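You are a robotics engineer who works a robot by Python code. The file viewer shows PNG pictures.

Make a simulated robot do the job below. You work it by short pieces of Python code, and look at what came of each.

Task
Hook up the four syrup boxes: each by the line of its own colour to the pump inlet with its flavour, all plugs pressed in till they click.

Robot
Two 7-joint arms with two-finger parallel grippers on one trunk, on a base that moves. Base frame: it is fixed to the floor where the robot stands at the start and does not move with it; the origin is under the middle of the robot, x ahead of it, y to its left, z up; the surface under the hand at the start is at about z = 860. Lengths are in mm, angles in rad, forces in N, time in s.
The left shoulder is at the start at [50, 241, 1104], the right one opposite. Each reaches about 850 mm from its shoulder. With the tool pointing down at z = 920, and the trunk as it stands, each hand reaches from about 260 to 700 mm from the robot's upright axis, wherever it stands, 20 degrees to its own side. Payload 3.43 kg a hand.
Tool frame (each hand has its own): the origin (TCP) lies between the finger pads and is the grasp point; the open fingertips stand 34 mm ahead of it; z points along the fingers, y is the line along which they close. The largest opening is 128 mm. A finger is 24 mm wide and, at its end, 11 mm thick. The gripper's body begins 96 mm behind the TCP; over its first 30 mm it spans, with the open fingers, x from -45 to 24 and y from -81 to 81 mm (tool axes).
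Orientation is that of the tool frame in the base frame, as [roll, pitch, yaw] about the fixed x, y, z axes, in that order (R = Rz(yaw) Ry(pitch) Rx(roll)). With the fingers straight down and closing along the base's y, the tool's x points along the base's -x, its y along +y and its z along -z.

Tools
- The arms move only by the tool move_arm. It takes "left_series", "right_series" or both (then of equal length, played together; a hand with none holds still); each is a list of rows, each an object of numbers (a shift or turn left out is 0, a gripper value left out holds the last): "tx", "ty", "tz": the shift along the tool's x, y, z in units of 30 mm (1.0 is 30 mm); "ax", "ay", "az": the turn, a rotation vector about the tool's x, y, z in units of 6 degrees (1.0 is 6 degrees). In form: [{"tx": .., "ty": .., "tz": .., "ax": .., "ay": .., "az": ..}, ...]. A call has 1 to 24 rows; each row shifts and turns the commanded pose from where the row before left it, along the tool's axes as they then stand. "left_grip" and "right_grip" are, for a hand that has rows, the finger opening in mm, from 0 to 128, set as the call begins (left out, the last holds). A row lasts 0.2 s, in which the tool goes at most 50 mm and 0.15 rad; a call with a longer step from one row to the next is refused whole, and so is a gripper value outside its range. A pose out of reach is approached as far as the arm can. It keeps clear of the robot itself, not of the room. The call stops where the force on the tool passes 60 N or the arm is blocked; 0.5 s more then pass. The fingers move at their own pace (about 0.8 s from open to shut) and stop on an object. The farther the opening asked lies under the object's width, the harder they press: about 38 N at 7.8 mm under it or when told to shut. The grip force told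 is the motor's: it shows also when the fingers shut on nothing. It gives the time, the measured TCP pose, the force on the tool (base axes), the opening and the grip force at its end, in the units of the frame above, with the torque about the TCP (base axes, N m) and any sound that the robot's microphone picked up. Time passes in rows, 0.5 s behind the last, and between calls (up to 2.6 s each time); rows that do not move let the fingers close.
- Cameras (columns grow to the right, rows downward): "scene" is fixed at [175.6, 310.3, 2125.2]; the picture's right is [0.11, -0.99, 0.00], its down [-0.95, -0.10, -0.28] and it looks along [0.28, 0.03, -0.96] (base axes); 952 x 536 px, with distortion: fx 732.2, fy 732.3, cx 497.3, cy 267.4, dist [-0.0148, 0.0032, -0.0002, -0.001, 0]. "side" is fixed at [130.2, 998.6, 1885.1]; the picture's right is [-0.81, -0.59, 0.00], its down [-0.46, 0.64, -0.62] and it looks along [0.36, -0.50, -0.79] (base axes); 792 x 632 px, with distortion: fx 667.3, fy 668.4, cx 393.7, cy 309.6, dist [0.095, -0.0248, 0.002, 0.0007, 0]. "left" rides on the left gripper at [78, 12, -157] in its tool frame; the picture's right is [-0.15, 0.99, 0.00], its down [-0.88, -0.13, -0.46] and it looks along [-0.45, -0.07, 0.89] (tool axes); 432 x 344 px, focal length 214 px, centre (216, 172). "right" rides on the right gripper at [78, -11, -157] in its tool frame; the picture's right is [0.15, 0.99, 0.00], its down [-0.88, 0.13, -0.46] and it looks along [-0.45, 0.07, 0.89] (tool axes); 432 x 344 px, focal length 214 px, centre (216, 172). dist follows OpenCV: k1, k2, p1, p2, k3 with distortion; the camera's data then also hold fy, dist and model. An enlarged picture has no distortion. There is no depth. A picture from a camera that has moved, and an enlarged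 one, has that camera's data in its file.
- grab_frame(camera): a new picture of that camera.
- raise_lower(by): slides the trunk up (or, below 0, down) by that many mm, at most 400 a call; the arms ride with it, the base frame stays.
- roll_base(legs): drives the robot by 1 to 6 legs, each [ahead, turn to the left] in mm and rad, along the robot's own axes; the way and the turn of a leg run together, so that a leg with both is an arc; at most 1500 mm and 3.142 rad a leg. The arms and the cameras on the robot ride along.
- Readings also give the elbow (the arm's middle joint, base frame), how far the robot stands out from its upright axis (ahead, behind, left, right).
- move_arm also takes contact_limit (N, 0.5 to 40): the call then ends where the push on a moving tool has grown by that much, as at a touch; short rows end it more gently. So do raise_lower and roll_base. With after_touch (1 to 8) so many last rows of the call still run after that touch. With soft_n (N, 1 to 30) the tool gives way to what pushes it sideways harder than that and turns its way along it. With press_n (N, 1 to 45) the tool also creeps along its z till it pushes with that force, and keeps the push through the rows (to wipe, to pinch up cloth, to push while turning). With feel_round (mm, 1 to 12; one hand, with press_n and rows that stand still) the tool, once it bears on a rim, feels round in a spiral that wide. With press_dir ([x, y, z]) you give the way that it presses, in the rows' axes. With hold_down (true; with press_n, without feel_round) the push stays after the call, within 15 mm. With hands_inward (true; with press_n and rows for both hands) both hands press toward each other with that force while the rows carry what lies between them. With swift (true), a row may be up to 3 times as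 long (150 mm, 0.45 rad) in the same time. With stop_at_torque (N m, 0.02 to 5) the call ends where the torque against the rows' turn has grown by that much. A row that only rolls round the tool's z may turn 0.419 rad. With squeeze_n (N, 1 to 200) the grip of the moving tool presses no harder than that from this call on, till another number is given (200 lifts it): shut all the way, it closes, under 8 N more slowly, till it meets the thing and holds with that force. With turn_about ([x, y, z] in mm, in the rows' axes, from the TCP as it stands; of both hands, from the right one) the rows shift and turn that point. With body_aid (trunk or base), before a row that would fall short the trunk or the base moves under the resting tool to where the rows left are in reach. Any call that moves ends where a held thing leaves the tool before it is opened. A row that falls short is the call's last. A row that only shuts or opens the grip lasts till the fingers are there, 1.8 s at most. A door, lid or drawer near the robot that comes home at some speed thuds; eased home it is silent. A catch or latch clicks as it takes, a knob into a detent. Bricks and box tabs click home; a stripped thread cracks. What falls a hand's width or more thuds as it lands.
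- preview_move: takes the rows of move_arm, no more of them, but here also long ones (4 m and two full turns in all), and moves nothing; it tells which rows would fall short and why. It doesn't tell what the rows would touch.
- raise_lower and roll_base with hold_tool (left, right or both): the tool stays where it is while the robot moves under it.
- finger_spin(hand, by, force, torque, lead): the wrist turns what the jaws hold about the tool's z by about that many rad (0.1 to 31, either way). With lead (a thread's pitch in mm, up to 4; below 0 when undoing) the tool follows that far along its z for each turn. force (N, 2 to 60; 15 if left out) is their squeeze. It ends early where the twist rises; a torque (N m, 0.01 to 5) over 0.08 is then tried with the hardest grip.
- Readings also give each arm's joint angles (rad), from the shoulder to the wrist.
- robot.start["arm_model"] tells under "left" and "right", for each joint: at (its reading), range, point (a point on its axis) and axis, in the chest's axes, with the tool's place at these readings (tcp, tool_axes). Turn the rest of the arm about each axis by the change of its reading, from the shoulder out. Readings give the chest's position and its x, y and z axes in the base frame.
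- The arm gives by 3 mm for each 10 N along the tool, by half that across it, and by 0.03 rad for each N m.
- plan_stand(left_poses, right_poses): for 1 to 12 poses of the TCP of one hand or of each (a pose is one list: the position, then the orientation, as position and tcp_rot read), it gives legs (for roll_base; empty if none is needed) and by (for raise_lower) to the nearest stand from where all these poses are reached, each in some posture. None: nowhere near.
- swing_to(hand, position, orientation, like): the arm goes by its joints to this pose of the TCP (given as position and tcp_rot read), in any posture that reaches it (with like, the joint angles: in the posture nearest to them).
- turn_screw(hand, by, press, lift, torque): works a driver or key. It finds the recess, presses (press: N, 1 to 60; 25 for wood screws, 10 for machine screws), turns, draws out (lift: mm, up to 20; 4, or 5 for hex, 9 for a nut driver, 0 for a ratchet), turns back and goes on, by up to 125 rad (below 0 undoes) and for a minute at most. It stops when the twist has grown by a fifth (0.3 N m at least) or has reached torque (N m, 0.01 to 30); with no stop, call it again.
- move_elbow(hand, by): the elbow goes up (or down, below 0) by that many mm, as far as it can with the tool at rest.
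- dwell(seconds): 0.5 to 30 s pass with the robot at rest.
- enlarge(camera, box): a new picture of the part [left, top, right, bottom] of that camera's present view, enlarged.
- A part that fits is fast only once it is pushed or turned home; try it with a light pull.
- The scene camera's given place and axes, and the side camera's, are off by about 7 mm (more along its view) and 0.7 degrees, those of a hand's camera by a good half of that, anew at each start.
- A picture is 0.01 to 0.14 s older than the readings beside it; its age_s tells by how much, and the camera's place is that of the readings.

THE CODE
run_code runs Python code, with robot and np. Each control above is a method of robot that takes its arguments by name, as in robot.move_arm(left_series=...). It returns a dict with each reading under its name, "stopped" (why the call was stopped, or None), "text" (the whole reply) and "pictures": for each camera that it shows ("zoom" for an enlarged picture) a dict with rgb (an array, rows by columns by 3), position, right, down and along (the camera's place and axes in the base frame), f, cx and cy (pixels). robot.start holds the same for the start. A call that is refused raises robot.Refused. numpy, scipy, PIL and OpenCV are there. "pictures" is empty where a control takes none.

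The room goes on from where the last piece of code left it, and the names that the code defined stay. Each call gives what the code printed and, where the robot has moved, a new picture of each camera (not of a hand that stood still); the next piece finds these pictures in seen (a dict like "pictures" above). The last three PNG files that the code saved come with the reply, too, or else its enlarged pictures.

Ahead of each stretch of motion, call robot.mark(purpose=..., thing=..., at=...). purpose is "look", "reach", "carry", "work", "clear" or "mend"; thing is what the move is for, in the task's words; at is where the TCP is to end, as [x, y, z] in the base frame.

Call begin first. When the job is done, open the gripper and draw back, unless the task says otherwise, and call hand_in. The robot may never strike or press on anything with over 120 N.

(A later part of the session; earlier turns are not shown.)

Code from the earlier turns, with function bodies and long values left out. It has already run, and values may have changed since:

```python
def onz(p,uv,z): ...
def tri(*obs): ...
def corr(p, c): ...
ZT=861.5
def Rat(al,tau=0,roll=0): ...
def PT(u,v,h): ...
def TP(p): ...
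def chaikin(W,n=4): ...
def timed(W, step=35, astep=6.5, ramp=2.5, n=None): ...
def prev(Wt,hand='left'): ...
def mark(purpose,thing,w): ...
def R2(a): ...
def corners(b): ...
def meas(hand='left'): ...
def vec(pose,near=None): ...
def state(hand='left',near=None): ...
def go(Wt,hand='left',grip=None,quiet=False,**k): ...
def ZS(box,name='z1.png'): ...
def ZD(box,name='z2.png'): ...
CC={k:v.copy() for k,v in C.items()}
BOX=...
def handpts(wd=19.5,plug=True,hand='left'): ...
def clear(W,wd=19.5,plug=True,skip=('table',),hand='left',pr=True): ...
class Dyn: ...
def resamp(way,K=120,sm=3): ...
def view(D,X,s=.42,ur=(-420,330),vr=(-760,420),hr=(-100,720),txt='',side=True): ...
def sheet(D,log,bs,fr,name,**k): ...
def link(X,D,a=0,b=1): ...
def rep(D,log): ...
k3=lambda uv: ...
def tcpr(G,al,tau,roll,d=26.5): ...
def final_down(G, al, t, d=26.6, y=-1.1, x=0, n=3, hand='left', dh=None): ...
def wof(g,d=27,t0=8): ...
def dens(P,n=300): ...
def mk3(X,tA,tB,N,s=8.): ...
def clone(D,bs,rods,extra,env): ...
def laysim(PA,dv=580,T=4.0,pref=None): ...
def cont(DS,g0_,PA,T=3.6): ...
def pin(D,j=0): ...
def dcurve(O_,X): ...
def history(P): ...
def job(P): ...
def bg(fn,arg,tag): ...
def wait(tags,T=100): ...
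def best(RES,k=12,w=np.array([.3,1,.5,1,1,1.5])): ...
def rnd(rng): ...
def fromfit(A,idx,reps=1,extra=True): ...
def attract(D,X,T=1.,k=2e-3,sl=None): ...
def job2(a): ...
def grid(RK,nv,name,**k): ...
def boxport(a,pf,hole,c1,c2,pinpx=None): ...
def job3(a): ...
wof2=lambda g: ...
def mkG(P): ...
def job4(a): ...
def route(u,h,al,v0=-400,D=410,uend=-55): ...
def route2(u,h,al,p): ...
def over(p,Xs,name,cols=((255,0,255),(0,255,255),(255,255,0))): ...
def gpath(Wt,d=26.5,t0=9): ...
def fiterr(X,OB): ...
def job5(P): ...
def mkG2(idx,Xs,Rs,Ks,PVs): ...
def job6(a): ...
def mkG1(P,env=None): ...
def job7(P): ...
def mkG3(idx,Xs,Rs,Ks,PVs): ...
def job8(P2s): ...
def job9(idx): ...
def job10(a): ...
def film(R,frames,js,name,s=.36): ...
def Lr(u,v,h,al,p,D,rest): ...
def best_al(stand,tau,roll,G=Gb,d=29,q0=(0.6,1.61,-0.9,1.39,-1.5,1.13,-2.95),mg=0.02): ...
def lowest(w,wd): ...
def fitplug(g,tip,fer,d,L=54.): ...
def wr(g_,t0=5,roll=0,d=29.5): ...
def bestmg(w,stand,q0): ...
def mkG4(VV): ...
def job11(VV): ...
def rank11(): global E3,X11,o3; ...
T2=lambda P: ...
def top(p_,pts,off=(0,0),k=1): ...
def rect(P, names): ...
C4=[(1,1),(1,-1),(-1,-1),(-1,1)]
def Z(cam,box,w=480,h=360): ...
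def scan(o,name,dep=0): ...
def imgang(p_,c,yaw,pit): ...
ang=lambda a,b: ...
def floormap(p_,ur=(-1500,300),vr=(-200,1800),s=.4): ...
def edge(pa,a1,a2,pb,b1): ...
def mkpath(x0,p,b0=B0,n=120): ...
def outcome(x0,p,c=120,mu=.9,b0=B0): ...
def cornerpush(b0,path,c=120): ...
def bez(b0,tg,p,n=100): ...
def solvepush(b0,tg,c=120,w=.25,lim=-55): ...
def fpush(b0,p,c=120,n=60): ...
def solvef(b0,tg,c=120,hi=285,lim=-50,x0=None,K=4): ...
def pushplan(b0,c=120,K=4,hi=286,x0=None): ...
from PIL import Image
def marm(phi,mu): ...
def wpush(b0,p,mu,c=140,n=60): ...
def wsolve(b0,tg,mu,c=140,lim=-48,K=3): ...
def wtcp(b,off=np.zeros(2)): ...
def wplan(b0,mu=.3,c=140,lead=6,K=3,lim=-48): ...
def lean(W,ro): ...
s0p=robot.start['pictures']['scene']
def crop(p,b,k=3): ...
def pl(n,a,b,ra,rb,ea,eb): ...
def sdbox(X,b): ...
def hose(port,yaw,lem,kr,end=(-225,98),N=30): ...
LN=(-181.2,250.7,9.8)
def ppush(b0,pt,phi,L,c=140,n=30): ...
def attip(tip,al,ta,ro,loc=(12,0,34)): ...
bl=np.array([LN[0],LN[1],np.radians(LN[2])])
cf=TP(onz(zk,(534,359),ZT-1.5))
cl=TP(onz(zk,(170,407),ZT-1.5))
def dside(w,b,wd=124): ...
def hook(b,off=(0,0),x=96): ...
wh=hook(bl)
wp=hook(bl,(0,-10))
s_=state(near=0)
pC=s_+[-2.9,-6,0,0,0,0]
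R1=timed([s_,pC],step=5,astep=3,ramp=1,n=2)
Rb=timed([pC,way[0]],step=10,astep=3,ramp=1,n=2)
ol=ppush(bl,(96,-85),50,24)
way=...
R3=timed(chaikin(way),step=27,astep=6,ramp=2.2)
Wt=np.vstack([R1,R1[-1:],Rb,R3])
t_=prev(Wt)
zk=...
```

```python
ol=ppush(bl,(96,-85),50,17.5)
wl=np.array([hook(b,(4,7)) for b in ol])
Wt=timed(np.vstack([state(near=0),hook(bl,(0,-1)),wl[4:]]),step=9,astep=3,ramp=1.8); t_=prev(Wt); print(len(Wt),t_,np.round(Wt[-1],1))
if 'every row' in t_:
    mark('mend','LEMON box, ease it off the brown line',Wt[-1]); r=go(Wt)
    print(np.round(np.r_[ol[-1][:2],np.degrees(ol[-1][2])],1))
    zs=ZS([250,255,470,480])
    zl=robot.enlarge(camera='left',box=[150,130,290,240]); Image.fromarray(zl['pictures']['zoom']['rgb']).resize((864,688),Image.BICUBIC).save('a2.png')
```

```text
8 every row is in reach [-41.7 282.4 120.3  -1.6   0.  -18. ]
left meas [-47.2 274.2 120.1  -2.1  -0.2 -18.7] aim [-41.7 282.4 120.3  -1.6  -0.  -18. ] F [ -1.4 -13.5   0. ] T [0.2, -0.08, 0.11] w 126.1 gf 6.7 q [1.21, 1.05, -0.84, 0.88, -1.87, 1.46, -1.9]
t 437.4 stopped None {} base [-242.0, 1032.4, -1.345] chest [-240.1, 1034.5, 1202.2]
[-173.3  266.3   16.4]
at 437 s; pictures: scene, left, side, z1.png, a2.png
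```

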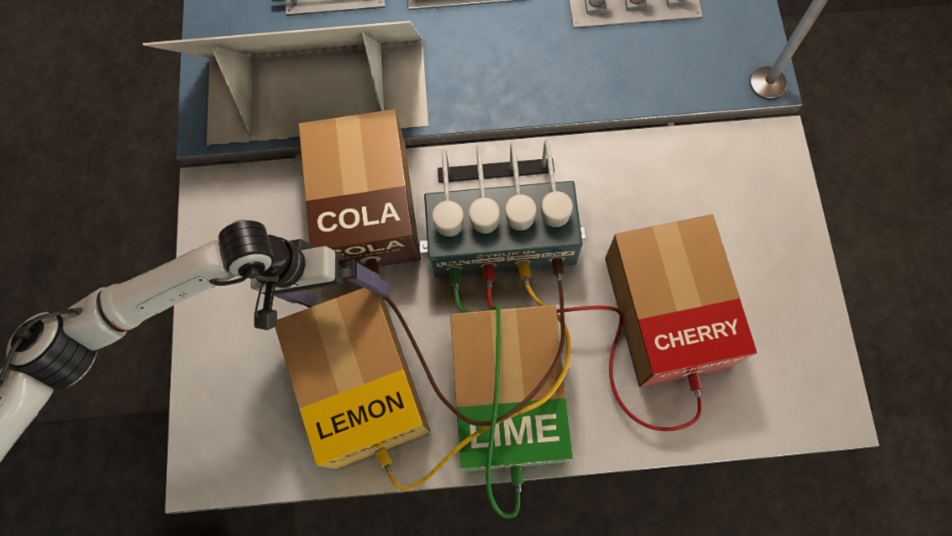

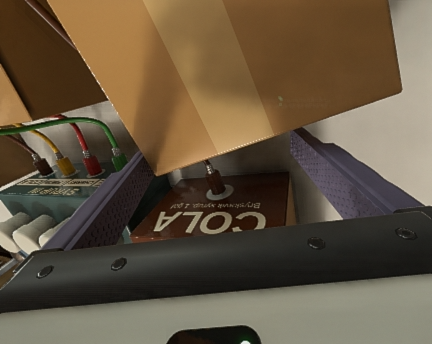

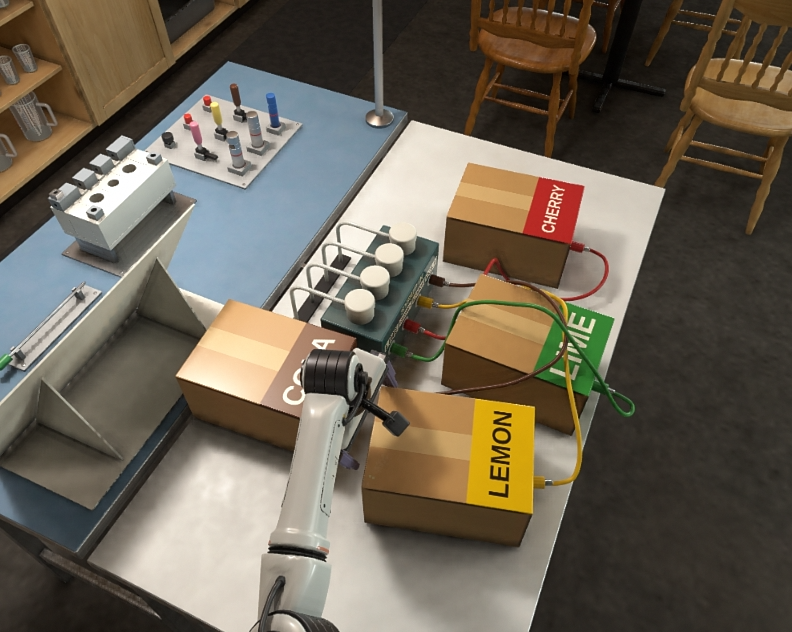

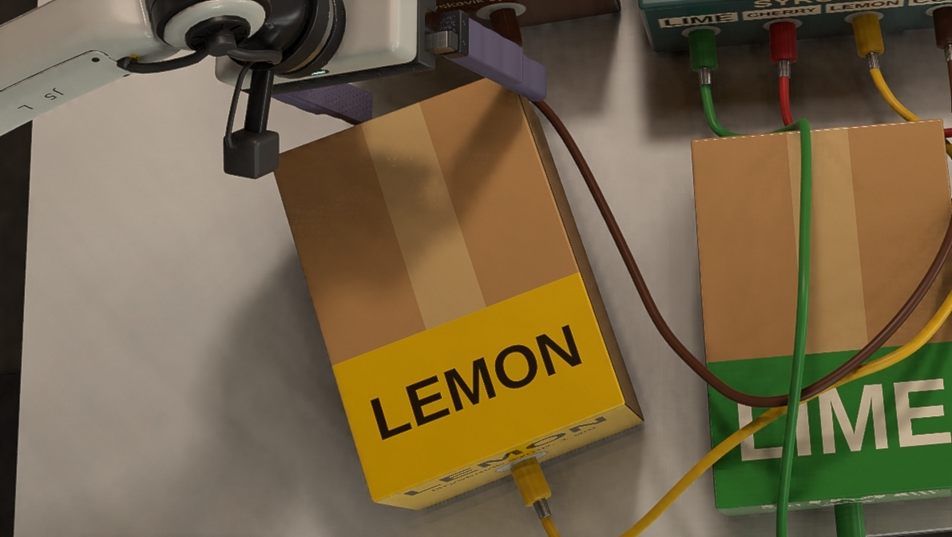

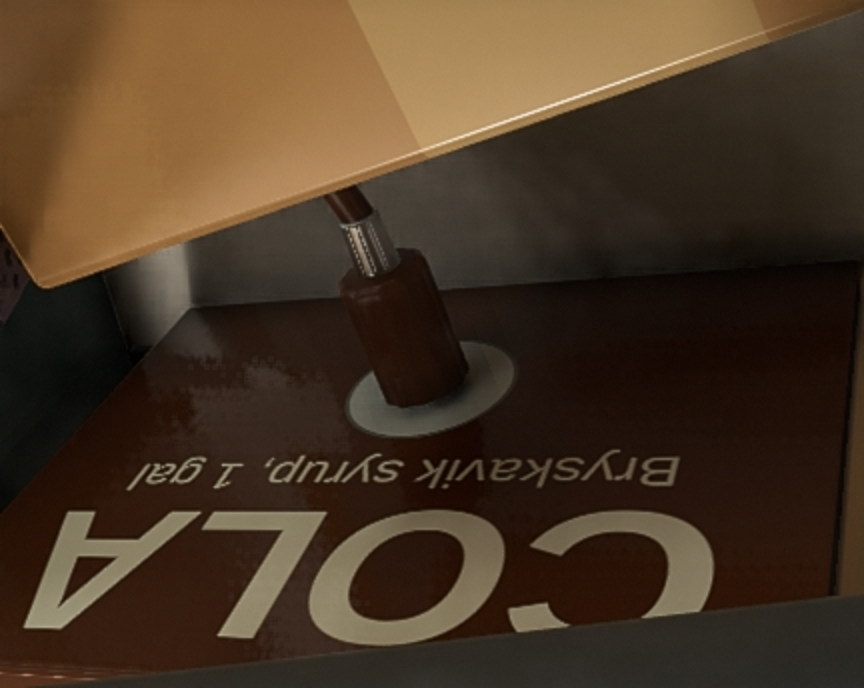

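```python
Pq=top(zs,[(624,401),(374,501),(579,272),(333,364)]); m_,e_=rect(Pq,[(-1,-1),(-1,1),(-.24,-1),(-.24,1)]); print(m_,e_,np.linalg.norm(m_[:2]-[-135.5,243]))
m2,_=rect(Pq[:2],C4[2:]); print(m2)
b4=np.array([m_[0],m_[1],np.radians(m_[2])]); print({k:np.round(v) for k,v in corners(b4).items()}, dside(vec(meas(),0),b4))
z_=corr(zl['pictures']['zoom'],CC['left']) if 'left' in CC else zl['pictures']['zoom']
print('BR by hand cam',np.round(TP(onz(z_,(41/2,289/2),ZT+128)),1),'ring',np.round(TP(onz(z_,(430/2,388/2),ZT+44.2)),1),'ferrule',np.round(TP(onz(z_,(359/2,218/2),ZT+46)),1))
```

```text
[-181.1  264.4   16.1] 1.6 50.371817517337995
[-180.9  265.5   16.5]
{'BL': array([-89., 379.]), 'BR': array([-42., 216.]), 'FR': array([-273.,  149.]), 'FL': array([-320.,  313.])} (np.float64(-0.2), array([100., -84.,  63.]), np.float64(16.2))
BR by hand cam [-44.7 217.  128. ] ring [ 26.9 234.5  44.2] ferrule [-14.5 227.9  46. ]
at 437 s; pictures: none, as the robot has not moved
```

```python
b4=np.array([-181,265,np.radians(16.3)])
print('now',hose((27.5,234),4,(-181,265,16.3),.28))
for L in (3,5,7):
    e=ppush(b4,(100,-85),68,L,c=125)[-1]
    for L2 in (8,10):
        g=ppush(e,(-120,-60),350,L2,c=135)[-1]; lem=(g[0],g[1],np.degrees(g[2]))
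        print(L,L2,np.round(e[:2],1),round(np.degrees(e[2]),1),'->',np.round(lem,1),'off',round(np.hypot(g[0]+135.5,g[1]-243),1),'BR',np.round(corners(g)['BR']),hose((27.5,234),4,lem,.28))
e=ppush(b4,(100,-85),68,5,c=125)[-1]; print(np.round(hook(e,x=100)-hook(b4,x=100),1))
def front(b,off=(0,0),y=-58):
    q=b[:2]+R2(b[2])@(np.array([-119.5,y])+off); return attip((*q,104),np.degrees(b[2])+9,10,-10,(-11,-67,34))
wf=front(e); print(np.round(wf,1),dside(wf,e),[np.round(TP(PT(*wf[:3])+Rat(*wf[3:])@[0,s*67,34])) for s in(1,-1)])
zs2=ZS([350,385,520,500]); zd2=ZD([490,360,620,510])
```

```text
now (np.float64(6.6), True)
3 8 [-180.7  268. ] 17.7 -> [-172.8  269.2   19.7] off 45.6 BR [-31. 230.] (np.float64(2.5), True)
3 10 [-180.7  268. ] 17.7 -> [-170.9  269.5   20.2] off 44.2 BR [-29. 231.] (np.float64(2.2), True)
5 8 [-180.6  270. ] 18.6 -> [-172.7  271.3   20.6] off 46.8 BR [-30. 234.] (np.float64(1.2), True)
5 10 [-180.6  270. ] 18.6 -> [-170.7  271.7   21.1] off 45.4 BR [-28. 236.] (np.float64(1.2), True)
7 8 [-180.5  272. ] 19.5 -> [-172.6  273.4   21.5] off 48.0 BR [-30. 238.] (np.float64(1.2), True)
7 10 [-180.5  272. ] 19.5 -> [-170.7  273.8   22. ] off 46.8 BR [-28. 240.] (np.float64(1.2), True)
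[-0.1 10.3  0.   2.3  0.   0. ]
[-323.3  232.5  123.5   27.6   10.   -10. ] (np.float64(-0.9), array([-119.,  -64.,   42.]), np.float64(19.9)) [array([-346.,  289.,   79.]), array([-285.,  172.,  102.])]
at 437 s; pictures: z1.png, z2.png
```

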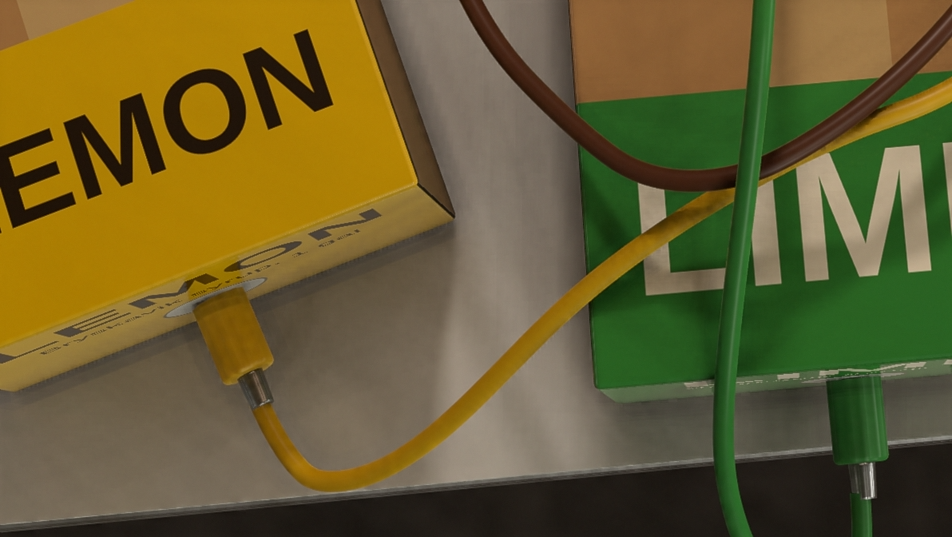

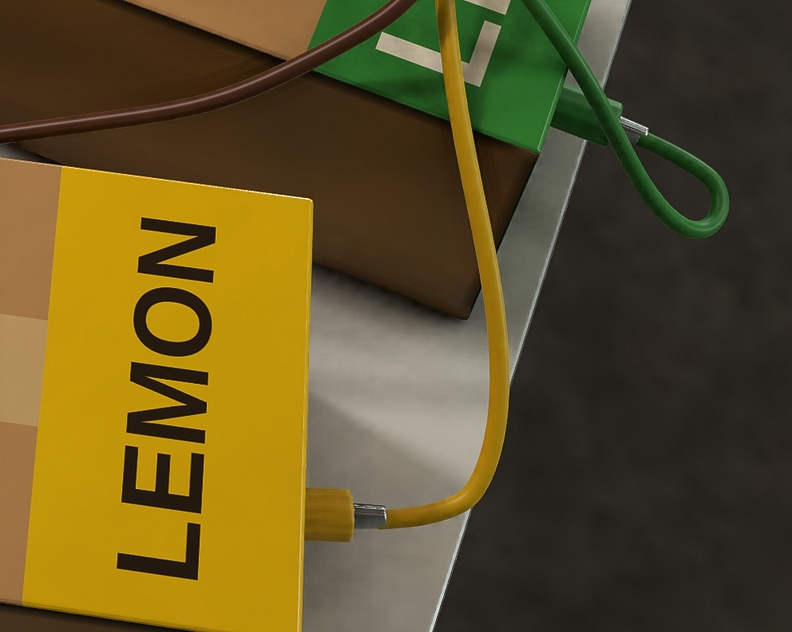

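```python
e=ppush(b4,(100,-85),68,4,c=125)[-1]; BOX['lemon']=(*e[:2],np.degrees(e[2]),119.5,84.5,-1.5,128)
s_=state(near=0); pD=s_+[1.2,8.3,0,1.8,0,0]
H1=timed([s_,pD],step=5,astep=3,ramp=1,n=2)
pE=pD+[-2,-17,3,0,0,0]; Hb=timed([pD,pE],step=10,astep=3,ramp=1,n=2)
wfp=front(e,(-11,0))
way=np.array([pE,pE+[2,-2,92,0,0,1],[-200,255,215,13,5,-13],wfp+[-6,0,85,0,0,0],wfp])
H3=timed(chaikin(way),step=36,astep=6,ramp=2.3)
clear(np.vstack([Hb[-1:],H3]),124,plug=False); ds=[(float(dside(w,e)[0]),float(dside(w,e)[2])) for w in H3]; print(ds)
Wt=np.vstack([H1,Hb,H3]); t_=prev(Wt); print(len(Wt),t_)
if 'every row' in t_ and np.min(ds)>7:
    mark('mend','LEMON box, ease it off the brown line',pD); r=go(H1)
    mark('reach','LEMON box, front face',H3[-1]); r=go(np.vstack([Hb,H3]))
    zs=ZS([270,235,460,400])
```

```text
{'lemon': (10, 14.25, (-11, -73, 34))}
[(12.9, 17.9), (20.8, 18.2), (47.7, 15.7), (66.4, 27.0), (70.5, 34.1), (69.3, 35.3), (67.7, 35.7), (65.9, 35.7), (63.8, 35.4), (61.4, 34.7), (55.7, 33.2), (39.7, 32.5), (13.7, 32.7), (10.6, 31.4), (10.1, 30.9)]
19 every row is in reach
left meas [-45.4 283.1 122.    0.1  -0.2 -18.7] aim [-40.5 290.7 120.3   0.2  -0.  -18. ] F [ -2.1 -11.4   3.3] T [-0.08, 0.05, 0.04] w 126.1 gf 5.9 q [1.19, 1.08, -0.84, 0.94, -1.86, 1.46, -1.83]
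t 438.3 stopped None {} base [-242.0, 1032.4, -1.345] chest [-240.0, 1034.7, 1202.2]
left meas [-336.5  229.2  122.    27.2   10.2   -9.9] aim [-334.1  229.2  123.5   27.1   10.2  -10. ] F [ 0.   0.5 -0.2] T [0.01, -0.01, 0.01] w 124.6 gf 0.1 q [1.44, 0.53, -1.26, 1.1, -2.03, 1.78, -0.62]
t 441.9 stopped None {} base [-242.0, 1032.4, -1.345] chest [-240.9, 1036.5, 1201.2]
at 442 s; pictures: scene, left, side, z1.png
```

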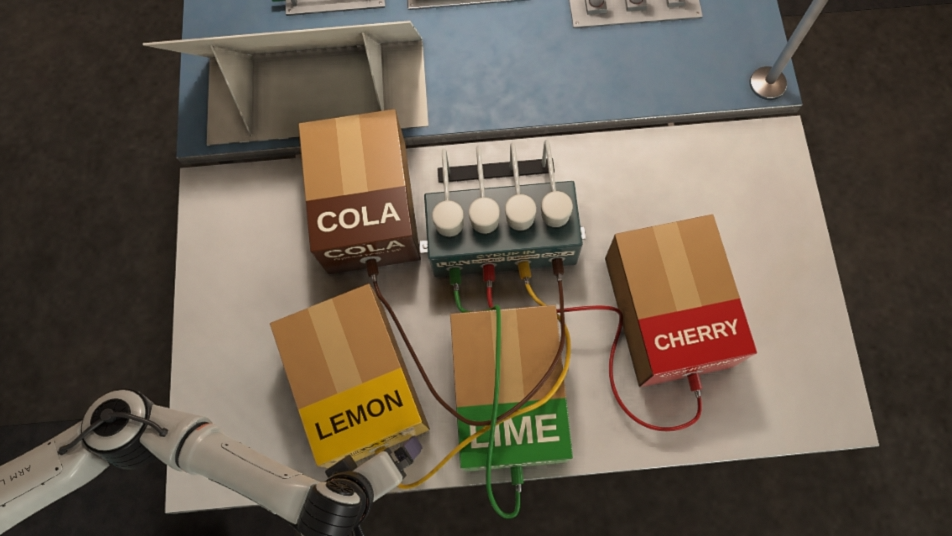

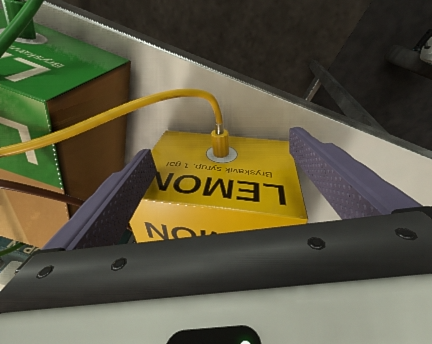

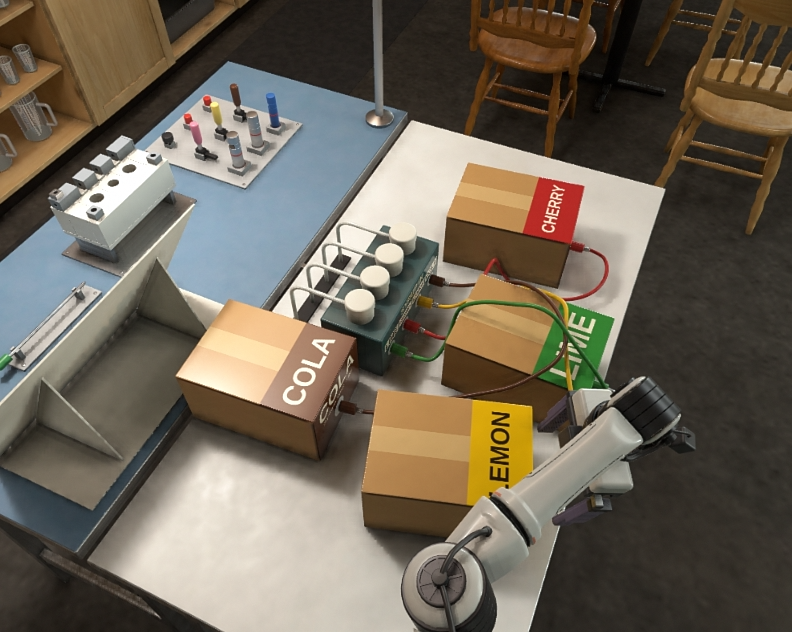

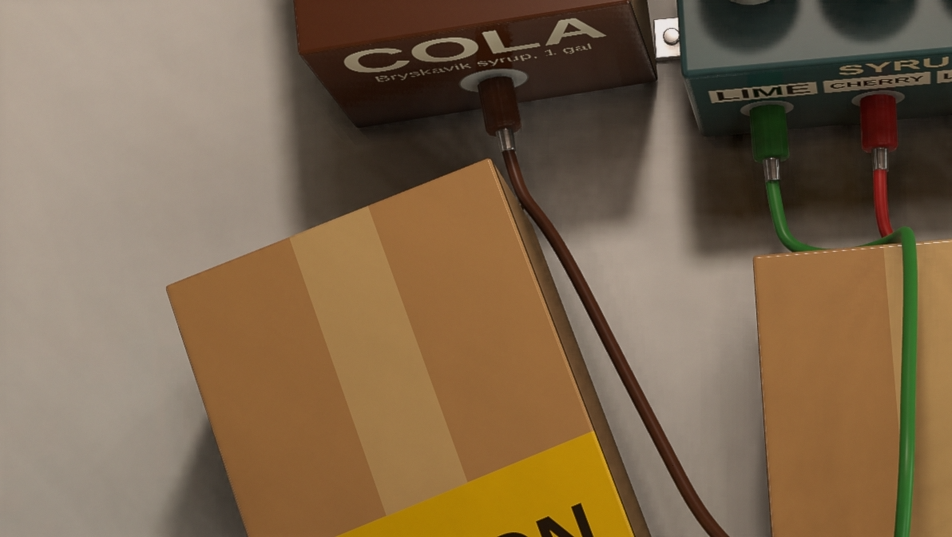

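```python
Pq=top(zs,[(166,287),(490,158),(593,431)]); m_,e_=rect(Pq,[(1,1),(1,-1),(-.24,-1)]); print(m_,e_,np.linalg.norm(m_[:2]-[-135.5,243]),np.round(Pq,1))
nowp=robot.grab_frame(camera='scene')['pictures']['scene']; Image.fromarray(crop(nowp,[250,265,470,490],4)).save('a1.png')
print('ring',np.round(TP(onz(zs,(494,81),ZT+44.2)),1),'ferrule',np.round(TP(onz(zs,(508,149),ZT+45.5)),1))
```

```text
[-182.5  267.8   17.6] 1.2 53.14169737597775 [[ -94.   383.8]
 [ -42.7  223.3]
 [-183.8  179. ]]
ring [ 26.4 233.4  44.2] ferrule [-13.  227.1  45.5]
at 442 s; pictures: a1.png
```

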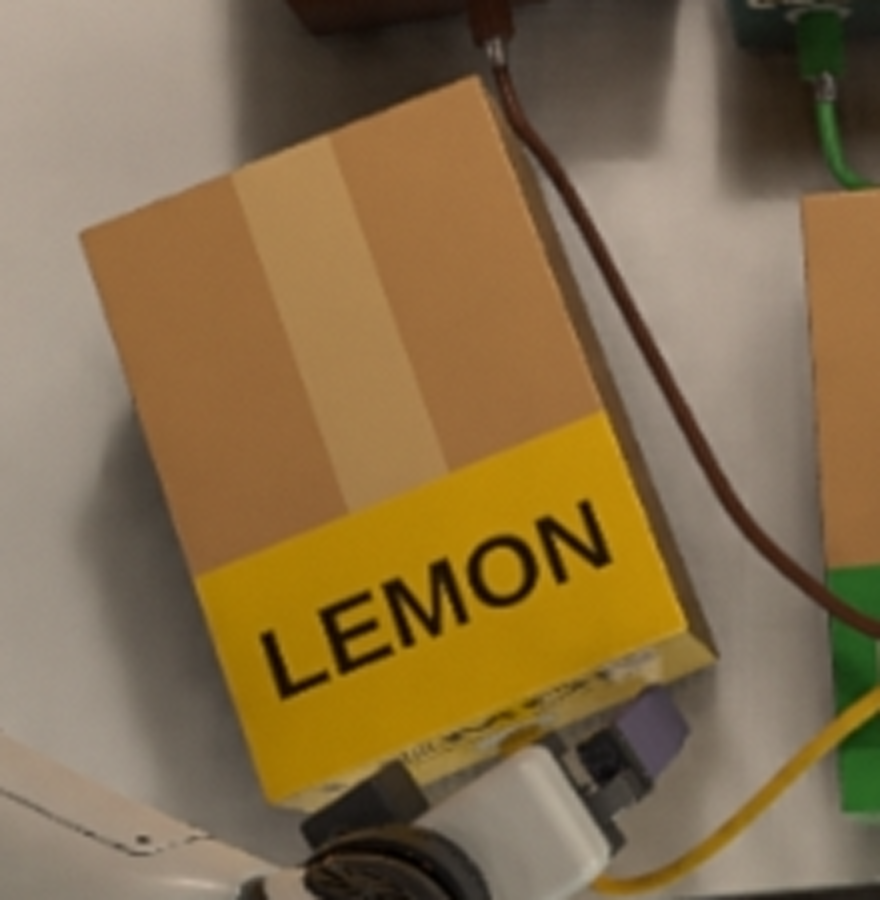

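```python
Lc=rect(top(nowp,[(79,235),(475,73),(686,624),(271,803)],(250,265),4),C4); print(Lc,Lc[0][:2]-[-156.1,231.4],np.linalg.norm(Lc[0][:2]-[-156.1,231.4]))
b5=np.array([-181.8,268,np.radians(17.9)])
og=ppush(b5,(-120,-60),350,10.5,c=135); g=og[-1]; print(np.round(g[:2],1),np.degrees(g[2]),np.hypot(g[0]+135.5,g[1]-243),np.round(corners(g)['BR']))
wg=np.array([front(b,(8,-1)) for b in og])
Wt=timed(np.vstack([state(near=20),front(b5,(-1,0)),wg[8:]]),step=7,astep=3,ramp=1.6); t_=prev(Wt); print(len(Wt),t_,np.round(Wt[-1],1))
if 'every row' in t_:
    mark('work','LEMON box, push back to its place',Wt[-1]); r=go(Wt)
    zs=ZS([270,235,460,400])
    nowp=robot.grab_frame(camera='scene')['pictures']['scene']; Image.fromarray(crop(nowp,[250,265,470,490],4)).save('a1.png')
```

```text
(array([-200.5,  256.7,   17.3]), np.float64(2.5)) [-44.4  25.3] 51.10234828263766
[-171.4  269.7] 20.53835853314503 44.75322837346985 [-29. 232.]
6 every row is in reach [-304.9  229.2  123.5   29.5   10.   -10. ]
left meas [-318.2  225.5  123.6   27.1    9.    -9.7] aim [-304.9  229.2  123.5   29.5   10.2  -10. ] F [-13.3  -1.4   0.3] T [-0.05, 0.3, -0.89] w 123.8 gf 0.0 q [1.44, 0.57, -1.25, 1.08, -2.02, 1.75, -0.67]
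t 443.4 stopped None {} base [-242.1, 1032.3, -1.345] chest [-242.3, 1035.7, 1201.7]
at 443 s; pictures: scene, left, side, z1.png, a1.png
```

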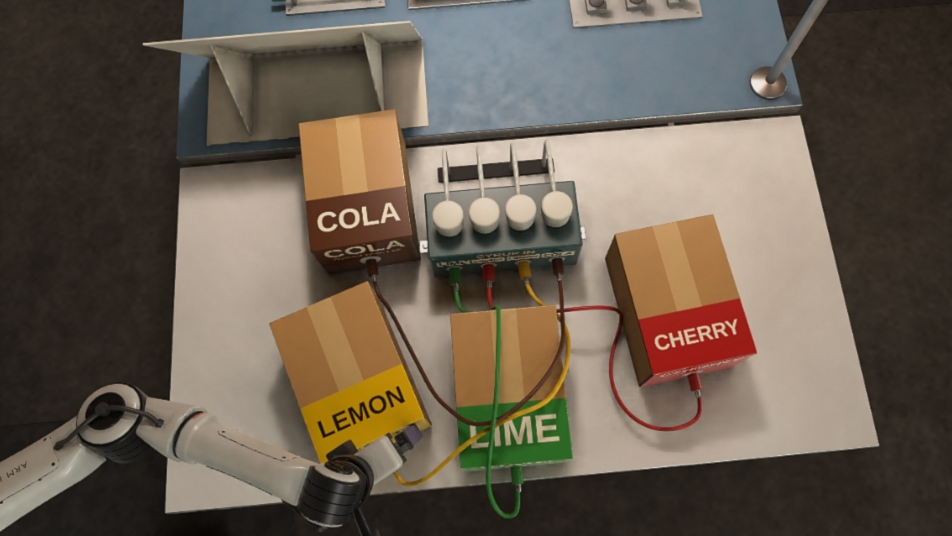

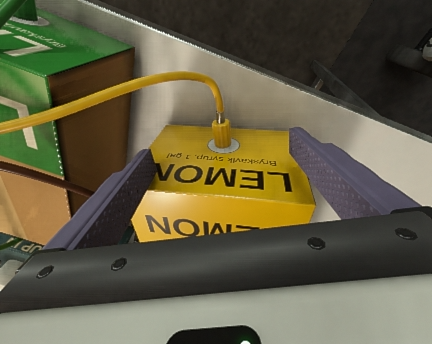

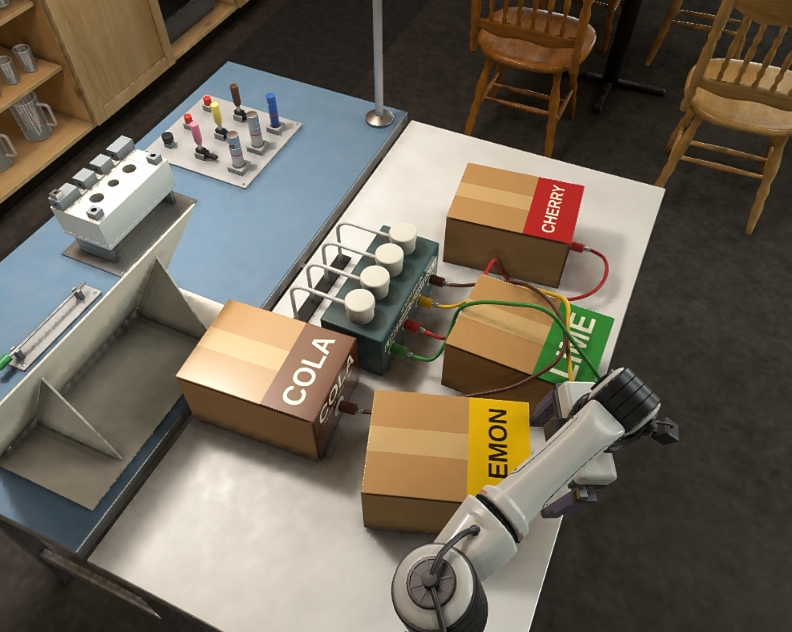

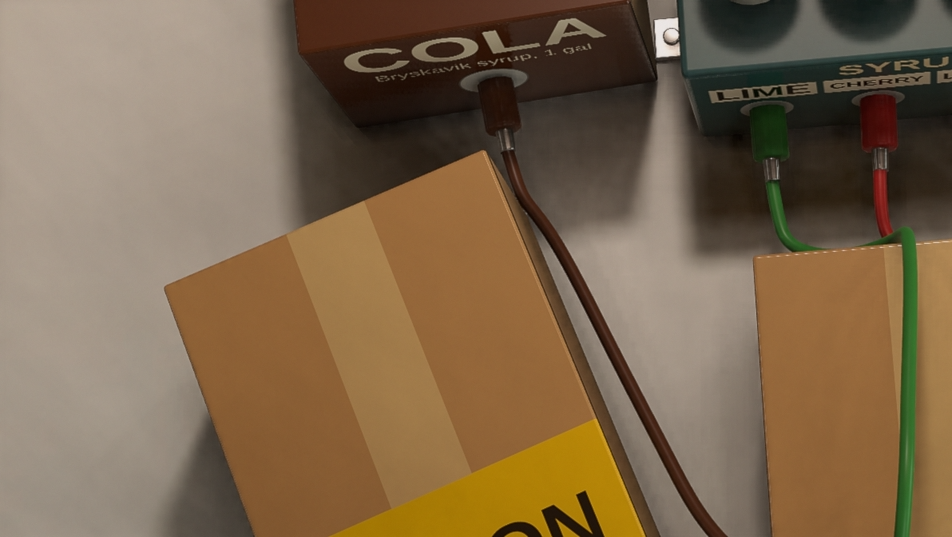

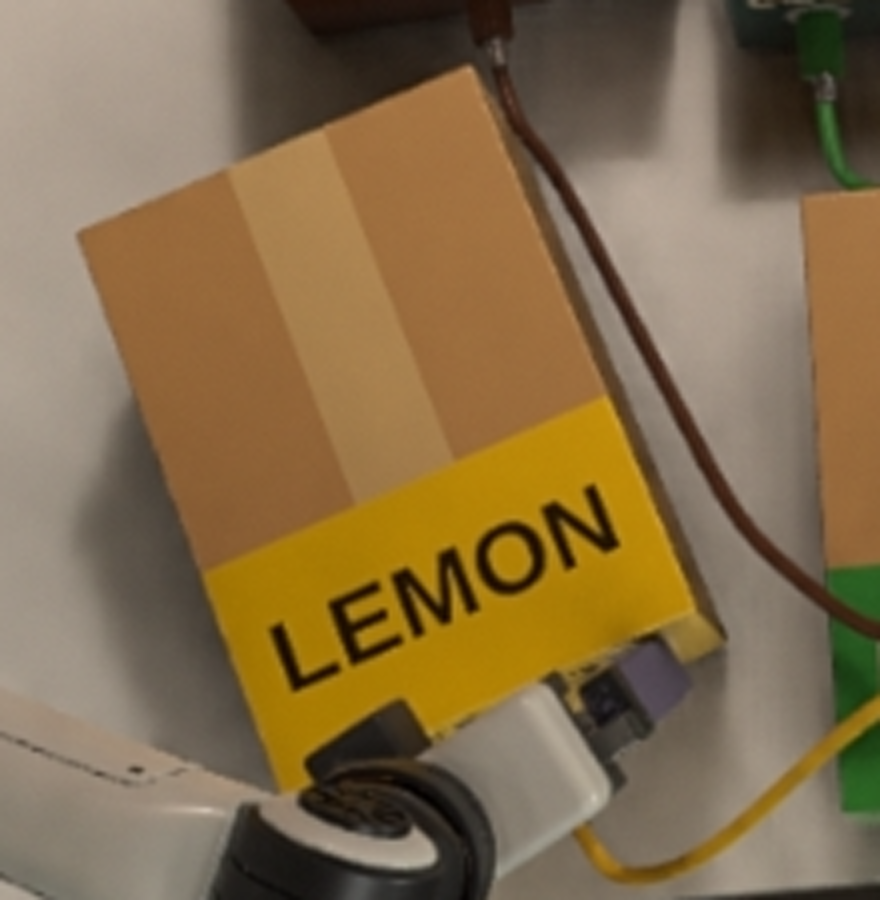

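```python
Lc=rect(top(nowp,[(77,235),(470,64),(696,608)],(250,265),4),C4[:3]); La3=rect(top(s0p,[(74,522),(384,497),(411,940)],(280,100),3),C4[:3]); d_=Lc[0][:2]-La3[0][:2]; print(Lc,d_,np.linalg.norm(d_))
m_,e_=rect(top(zs,[(164,287),(485,150),(596,418)]),[(1,1),(1,-1),(-.24,-1)]); print(m_,e_,np.linalg.norm(m_[:2]-[-135.5,243]))
s_=state(near=20); pF=s_+[8.3,0.8,0,1.2,0,0]
Wt=timed([s_,pF],step=5,astep=3,ramp=1.2,n=3)
mark('work','LEMON box, push back to its place',Wt[-1]); r=go(Wt)
zs=ZS([270,235,460,400])
nowp=robot.grab_frame(camera='scene')['pictures']['scene']; Image.fromarray(crop(nowp,[250,265,470,490],4)).save('a1.png')
```

```text
(array([-198.3,  255.1,   18.8]), np.float64(2.4)) [-41.4  23.3] 47.506315369643225
[-179.1  266.1   19.2] 1.1 49.341361959313616
left meas [-307.9  225.1  124.2   27.8    8.8   -9.7] aim [-296.6  230.   123.5   30.7   10.3  -10. ] F [-13.6  -5.2  -0.4] T [-0.08, 0.26, -1.11] w 124.3 gf 0.1 q [1.44, 0.58, -1.25, 1.08, -2.02, 1.75, -0.67]
t 444.5 stopped None {} base [-242.0, 1032.4, -1.345] chest [-241.9, 1035.2, 1201.7]
at 444 s; pictures: scene, left, side, z1.png, a1.png
```

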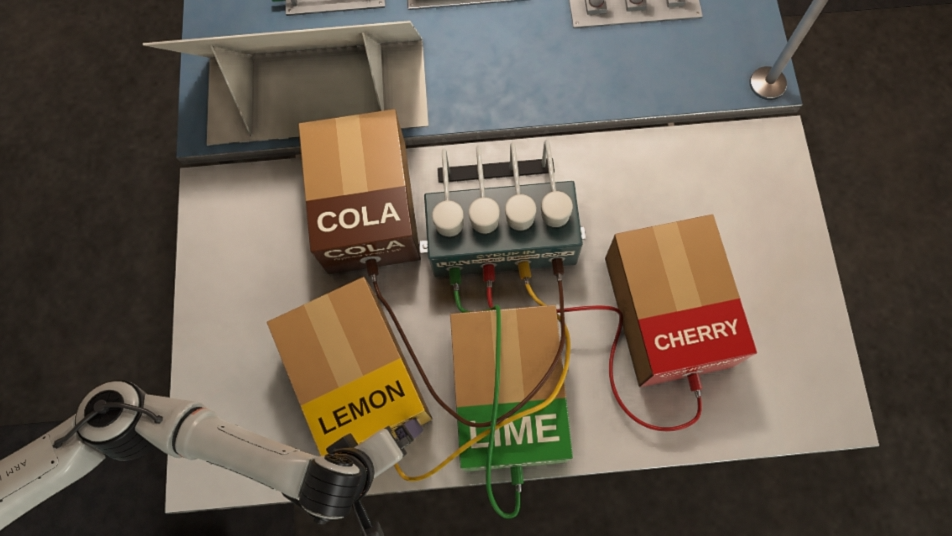

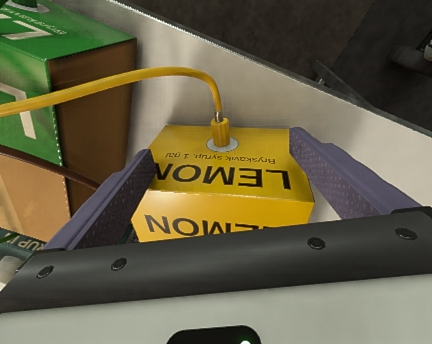

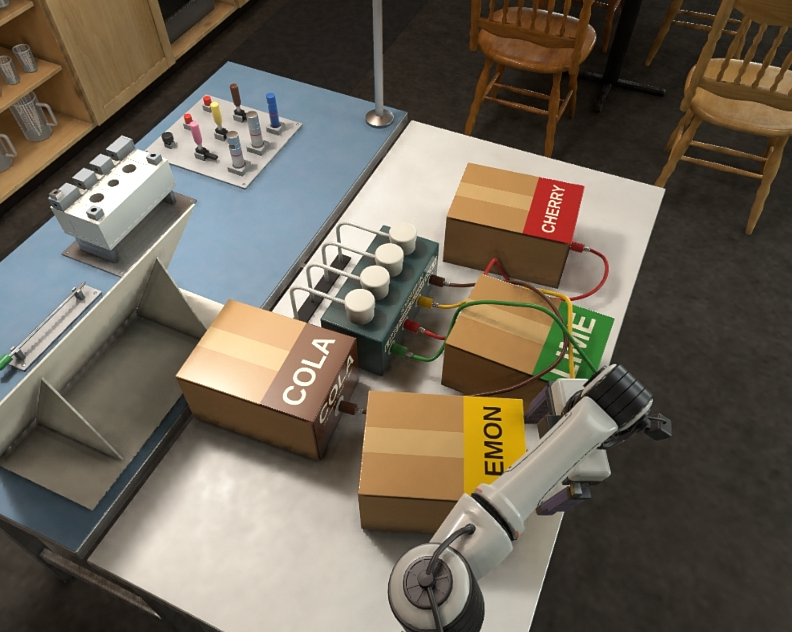

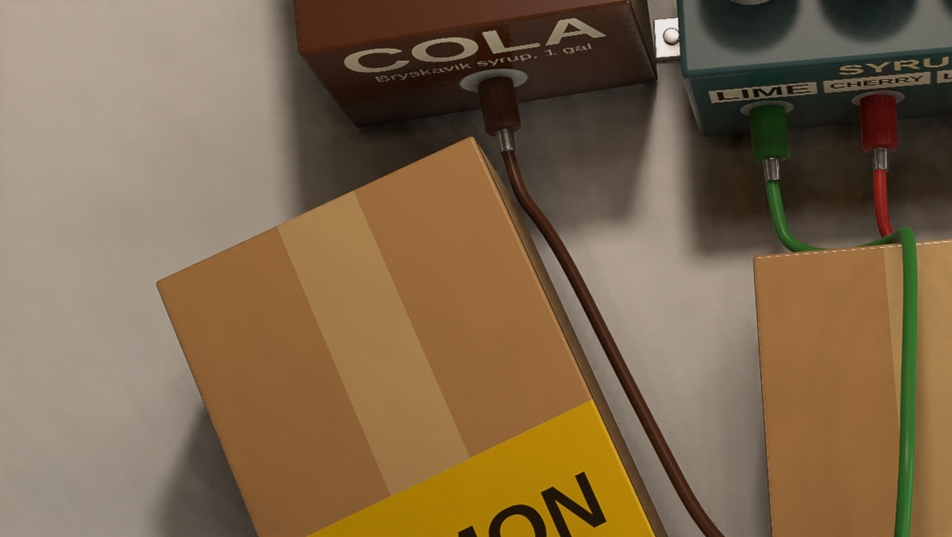

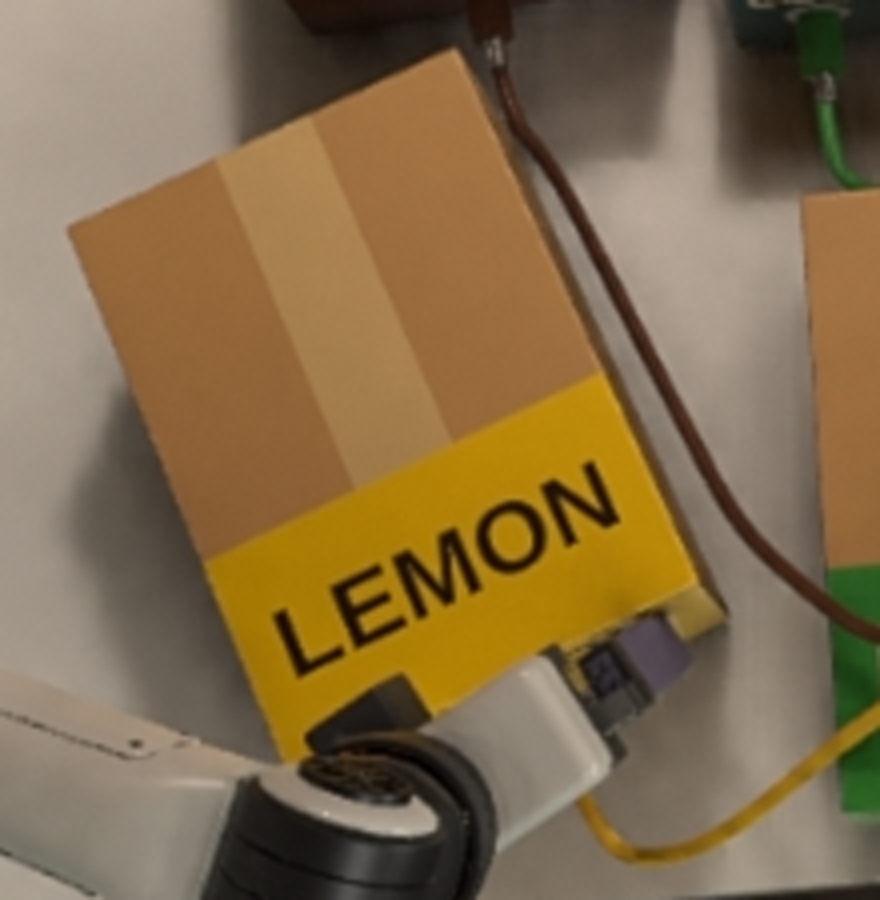

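```python
Lc=rect(top(nowp,[(68,230),(456,47),(698,581)],(250,265),4),C4[:3]); d_=Lc[0][:2]-La3[0][:2]; print(Lc,d_,np.linalg.norm(d_),Lc[0][2]-La3[0][2])
m_,e_=rect(top(zs,[(156,284),(472,136),(592,400)]),[(1,1),(1,-1),(-.24,-1)]); print(m_,e_,np.linalg.norm(m_[:2]-[-135.5,243]))
```

```text
(array([-192. ,  256.1,   20.6]), np.float64(2.5)) [-35.1  24.3] 42.69074841227312 21.1
[-173.   267.4   21.2] 1.3 44.73935627610213
at 444 s; pictures: none, as the robot has not moved
```

```python
b6=np.array([-173,267.4,np.radians(21.2)]); BOX['lemon']=(-173,267.4,21.2,119.5,84.5,-1.5,128)
s_=state(near=20); pG=s_+[-24,-6,3,-2,0,0]
G1=timed([s_,pG],step=12,astep=3,ramp=1,n=3)
way=np.array([pG,pG+[-4,4,95,0,0,0],[-290,360,235,38,4,-9],[-200,500,235,52,-2,-8]])
G2=timed(chaikin(way),step=36,astep=6,ramp=2.3)
clear(G2,124,plug=False); ds=[(float(dside(w,b6)[0]),float(dside(w,b6)[2])) for w in G2]; print(np.min(ds,0))
Wt=np.vstack([G1,G2]); t_=prev(Wt); print(len(Wt),t_)
if 'every row' in t_ and np.min(ds)>7:
    mark('clear','LEMON box',Wt[-1]); r=go(Wt)
    za=ZS([335,245,425,305]); zc=ZD([310,380,390,440])
```

```text
{'lemon': (7, 0.0, (-11, -73, 34))}
[ 7.1 24.6]
16 every row is in reach
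left meas [-201.   498.4  233.6   51.7   -2.1   -8.1] aim [-200.  500.  235.   52.   -2.   -8.] F [-0.   0.3  0.2] T [0.0, -0.04, -0.03] w 124.4 gf 0.0 q [1.8, 1.57, -1.35, 2.07, -1.48, 1.91, -0.19]
t 448.3 stopped None {} base [-242.0, 1032.4, -1.345] chest [-240.3, 1035.3, 1200.8]
at 448 s; pictures: scene, left, side, z1.png, z2.png
```

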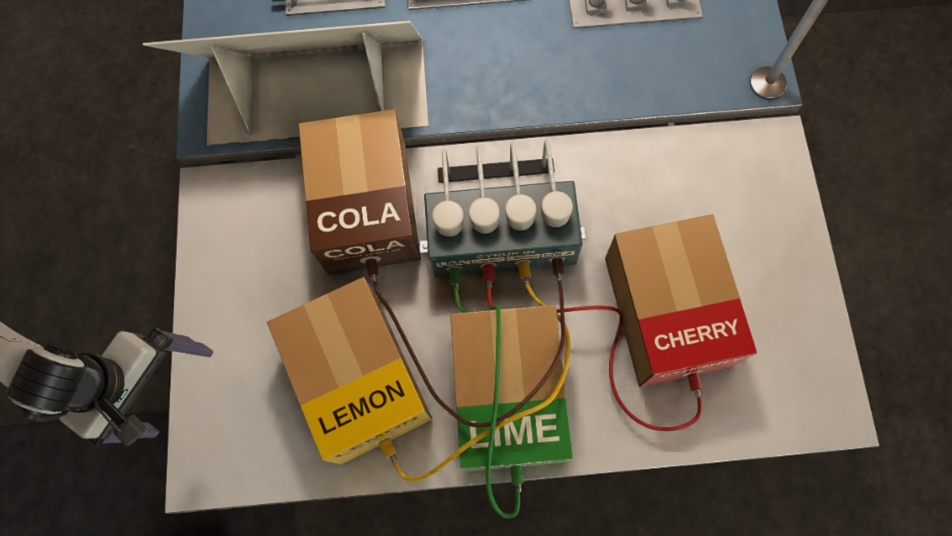

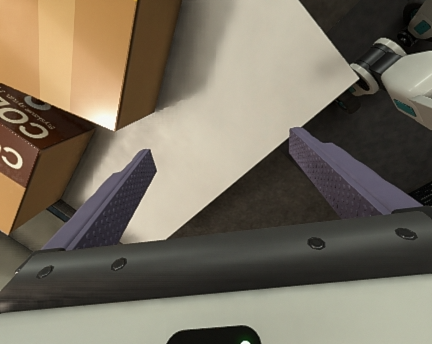

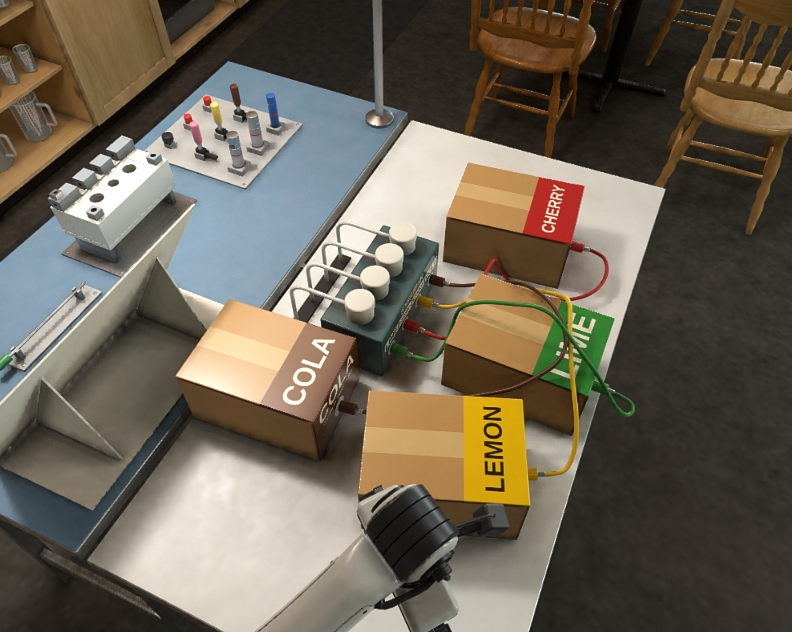

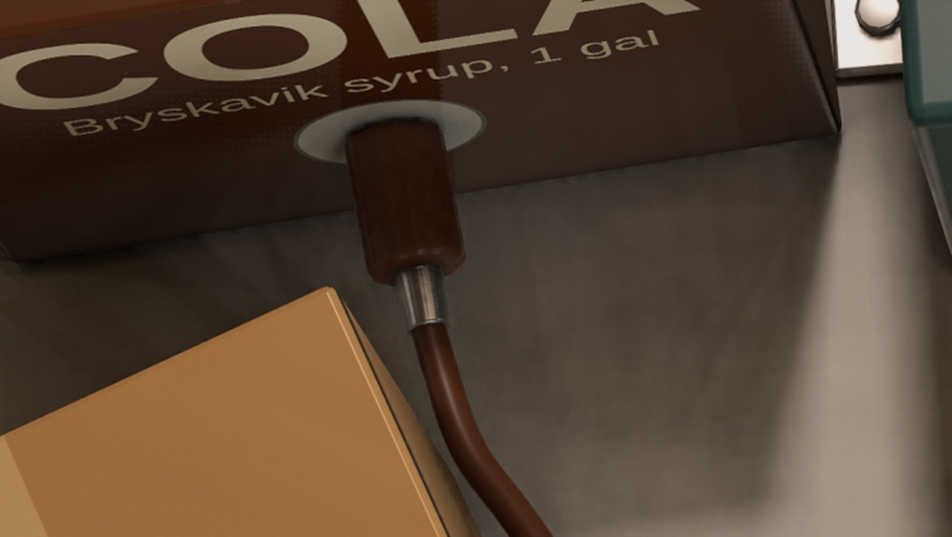

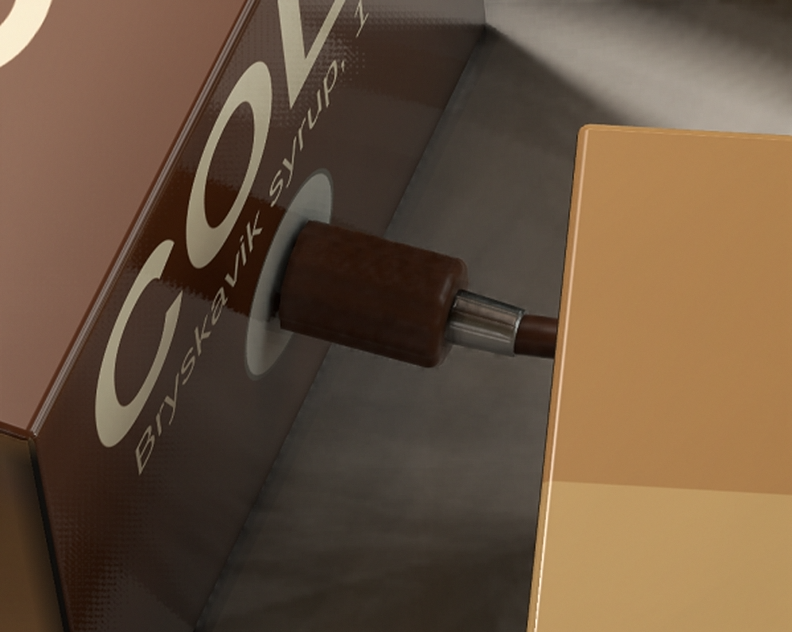

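```python
def pl2(n,a,b,ra,ea,eb,yaw,rb=None):
    r_=TP(tri((a,ra),(b,rb))[0]) if rb else TP(onz(a,ra,ZT+44.2)); e_=TP(tri((a,ea),(b,eb))[0]); d=e_-r_; d[:2]=R2(np.radians(yaw)).T@d[:2]
    print(n,np.round(r_,1),np.round(e_,1),'len',round(np.linalg.norm(d),1),'out',round(-d[0],1),'lean v/h',np.round(np.degrees(np.arctan2(d[1:],-d[0])),1))
pl2('brown@COLA',za,zc,(390,131),(428,322),(519,333),4.0,(289,275))
print('cola yaw',np.round(TP(onz(za,(838,131),ZT-1.5)),1),np.round(TP(onz(za,(22,263),ZT-1.5)),1))
zp=[ZS([345,420,435,480]),ZS([650,355,740,415])]; zq=[ZD([500,445,580,505]),ZD([545,220,625,280])]
Image.fromarray(np.vstack([p_['rgb'] for p_ in zp])).save('c1.png'); Image.fromarray(np.vstack([p_['rgb'] for p_ in zq])).save('c2.png')
zb=ZS([425,245,590,325])
```

```text
brown@COLA [ 26.9 233.5  44.2] [-13.5 227.5  44.9] len 40.8 out 40.7 lean v/h [-4.5  1. ]
cola yaw [ 34.3 150.2  -1.5] [ 21.5 316.1  -1.5]
at 448 s; pictures: c1.png, c2.png, z1.png
```

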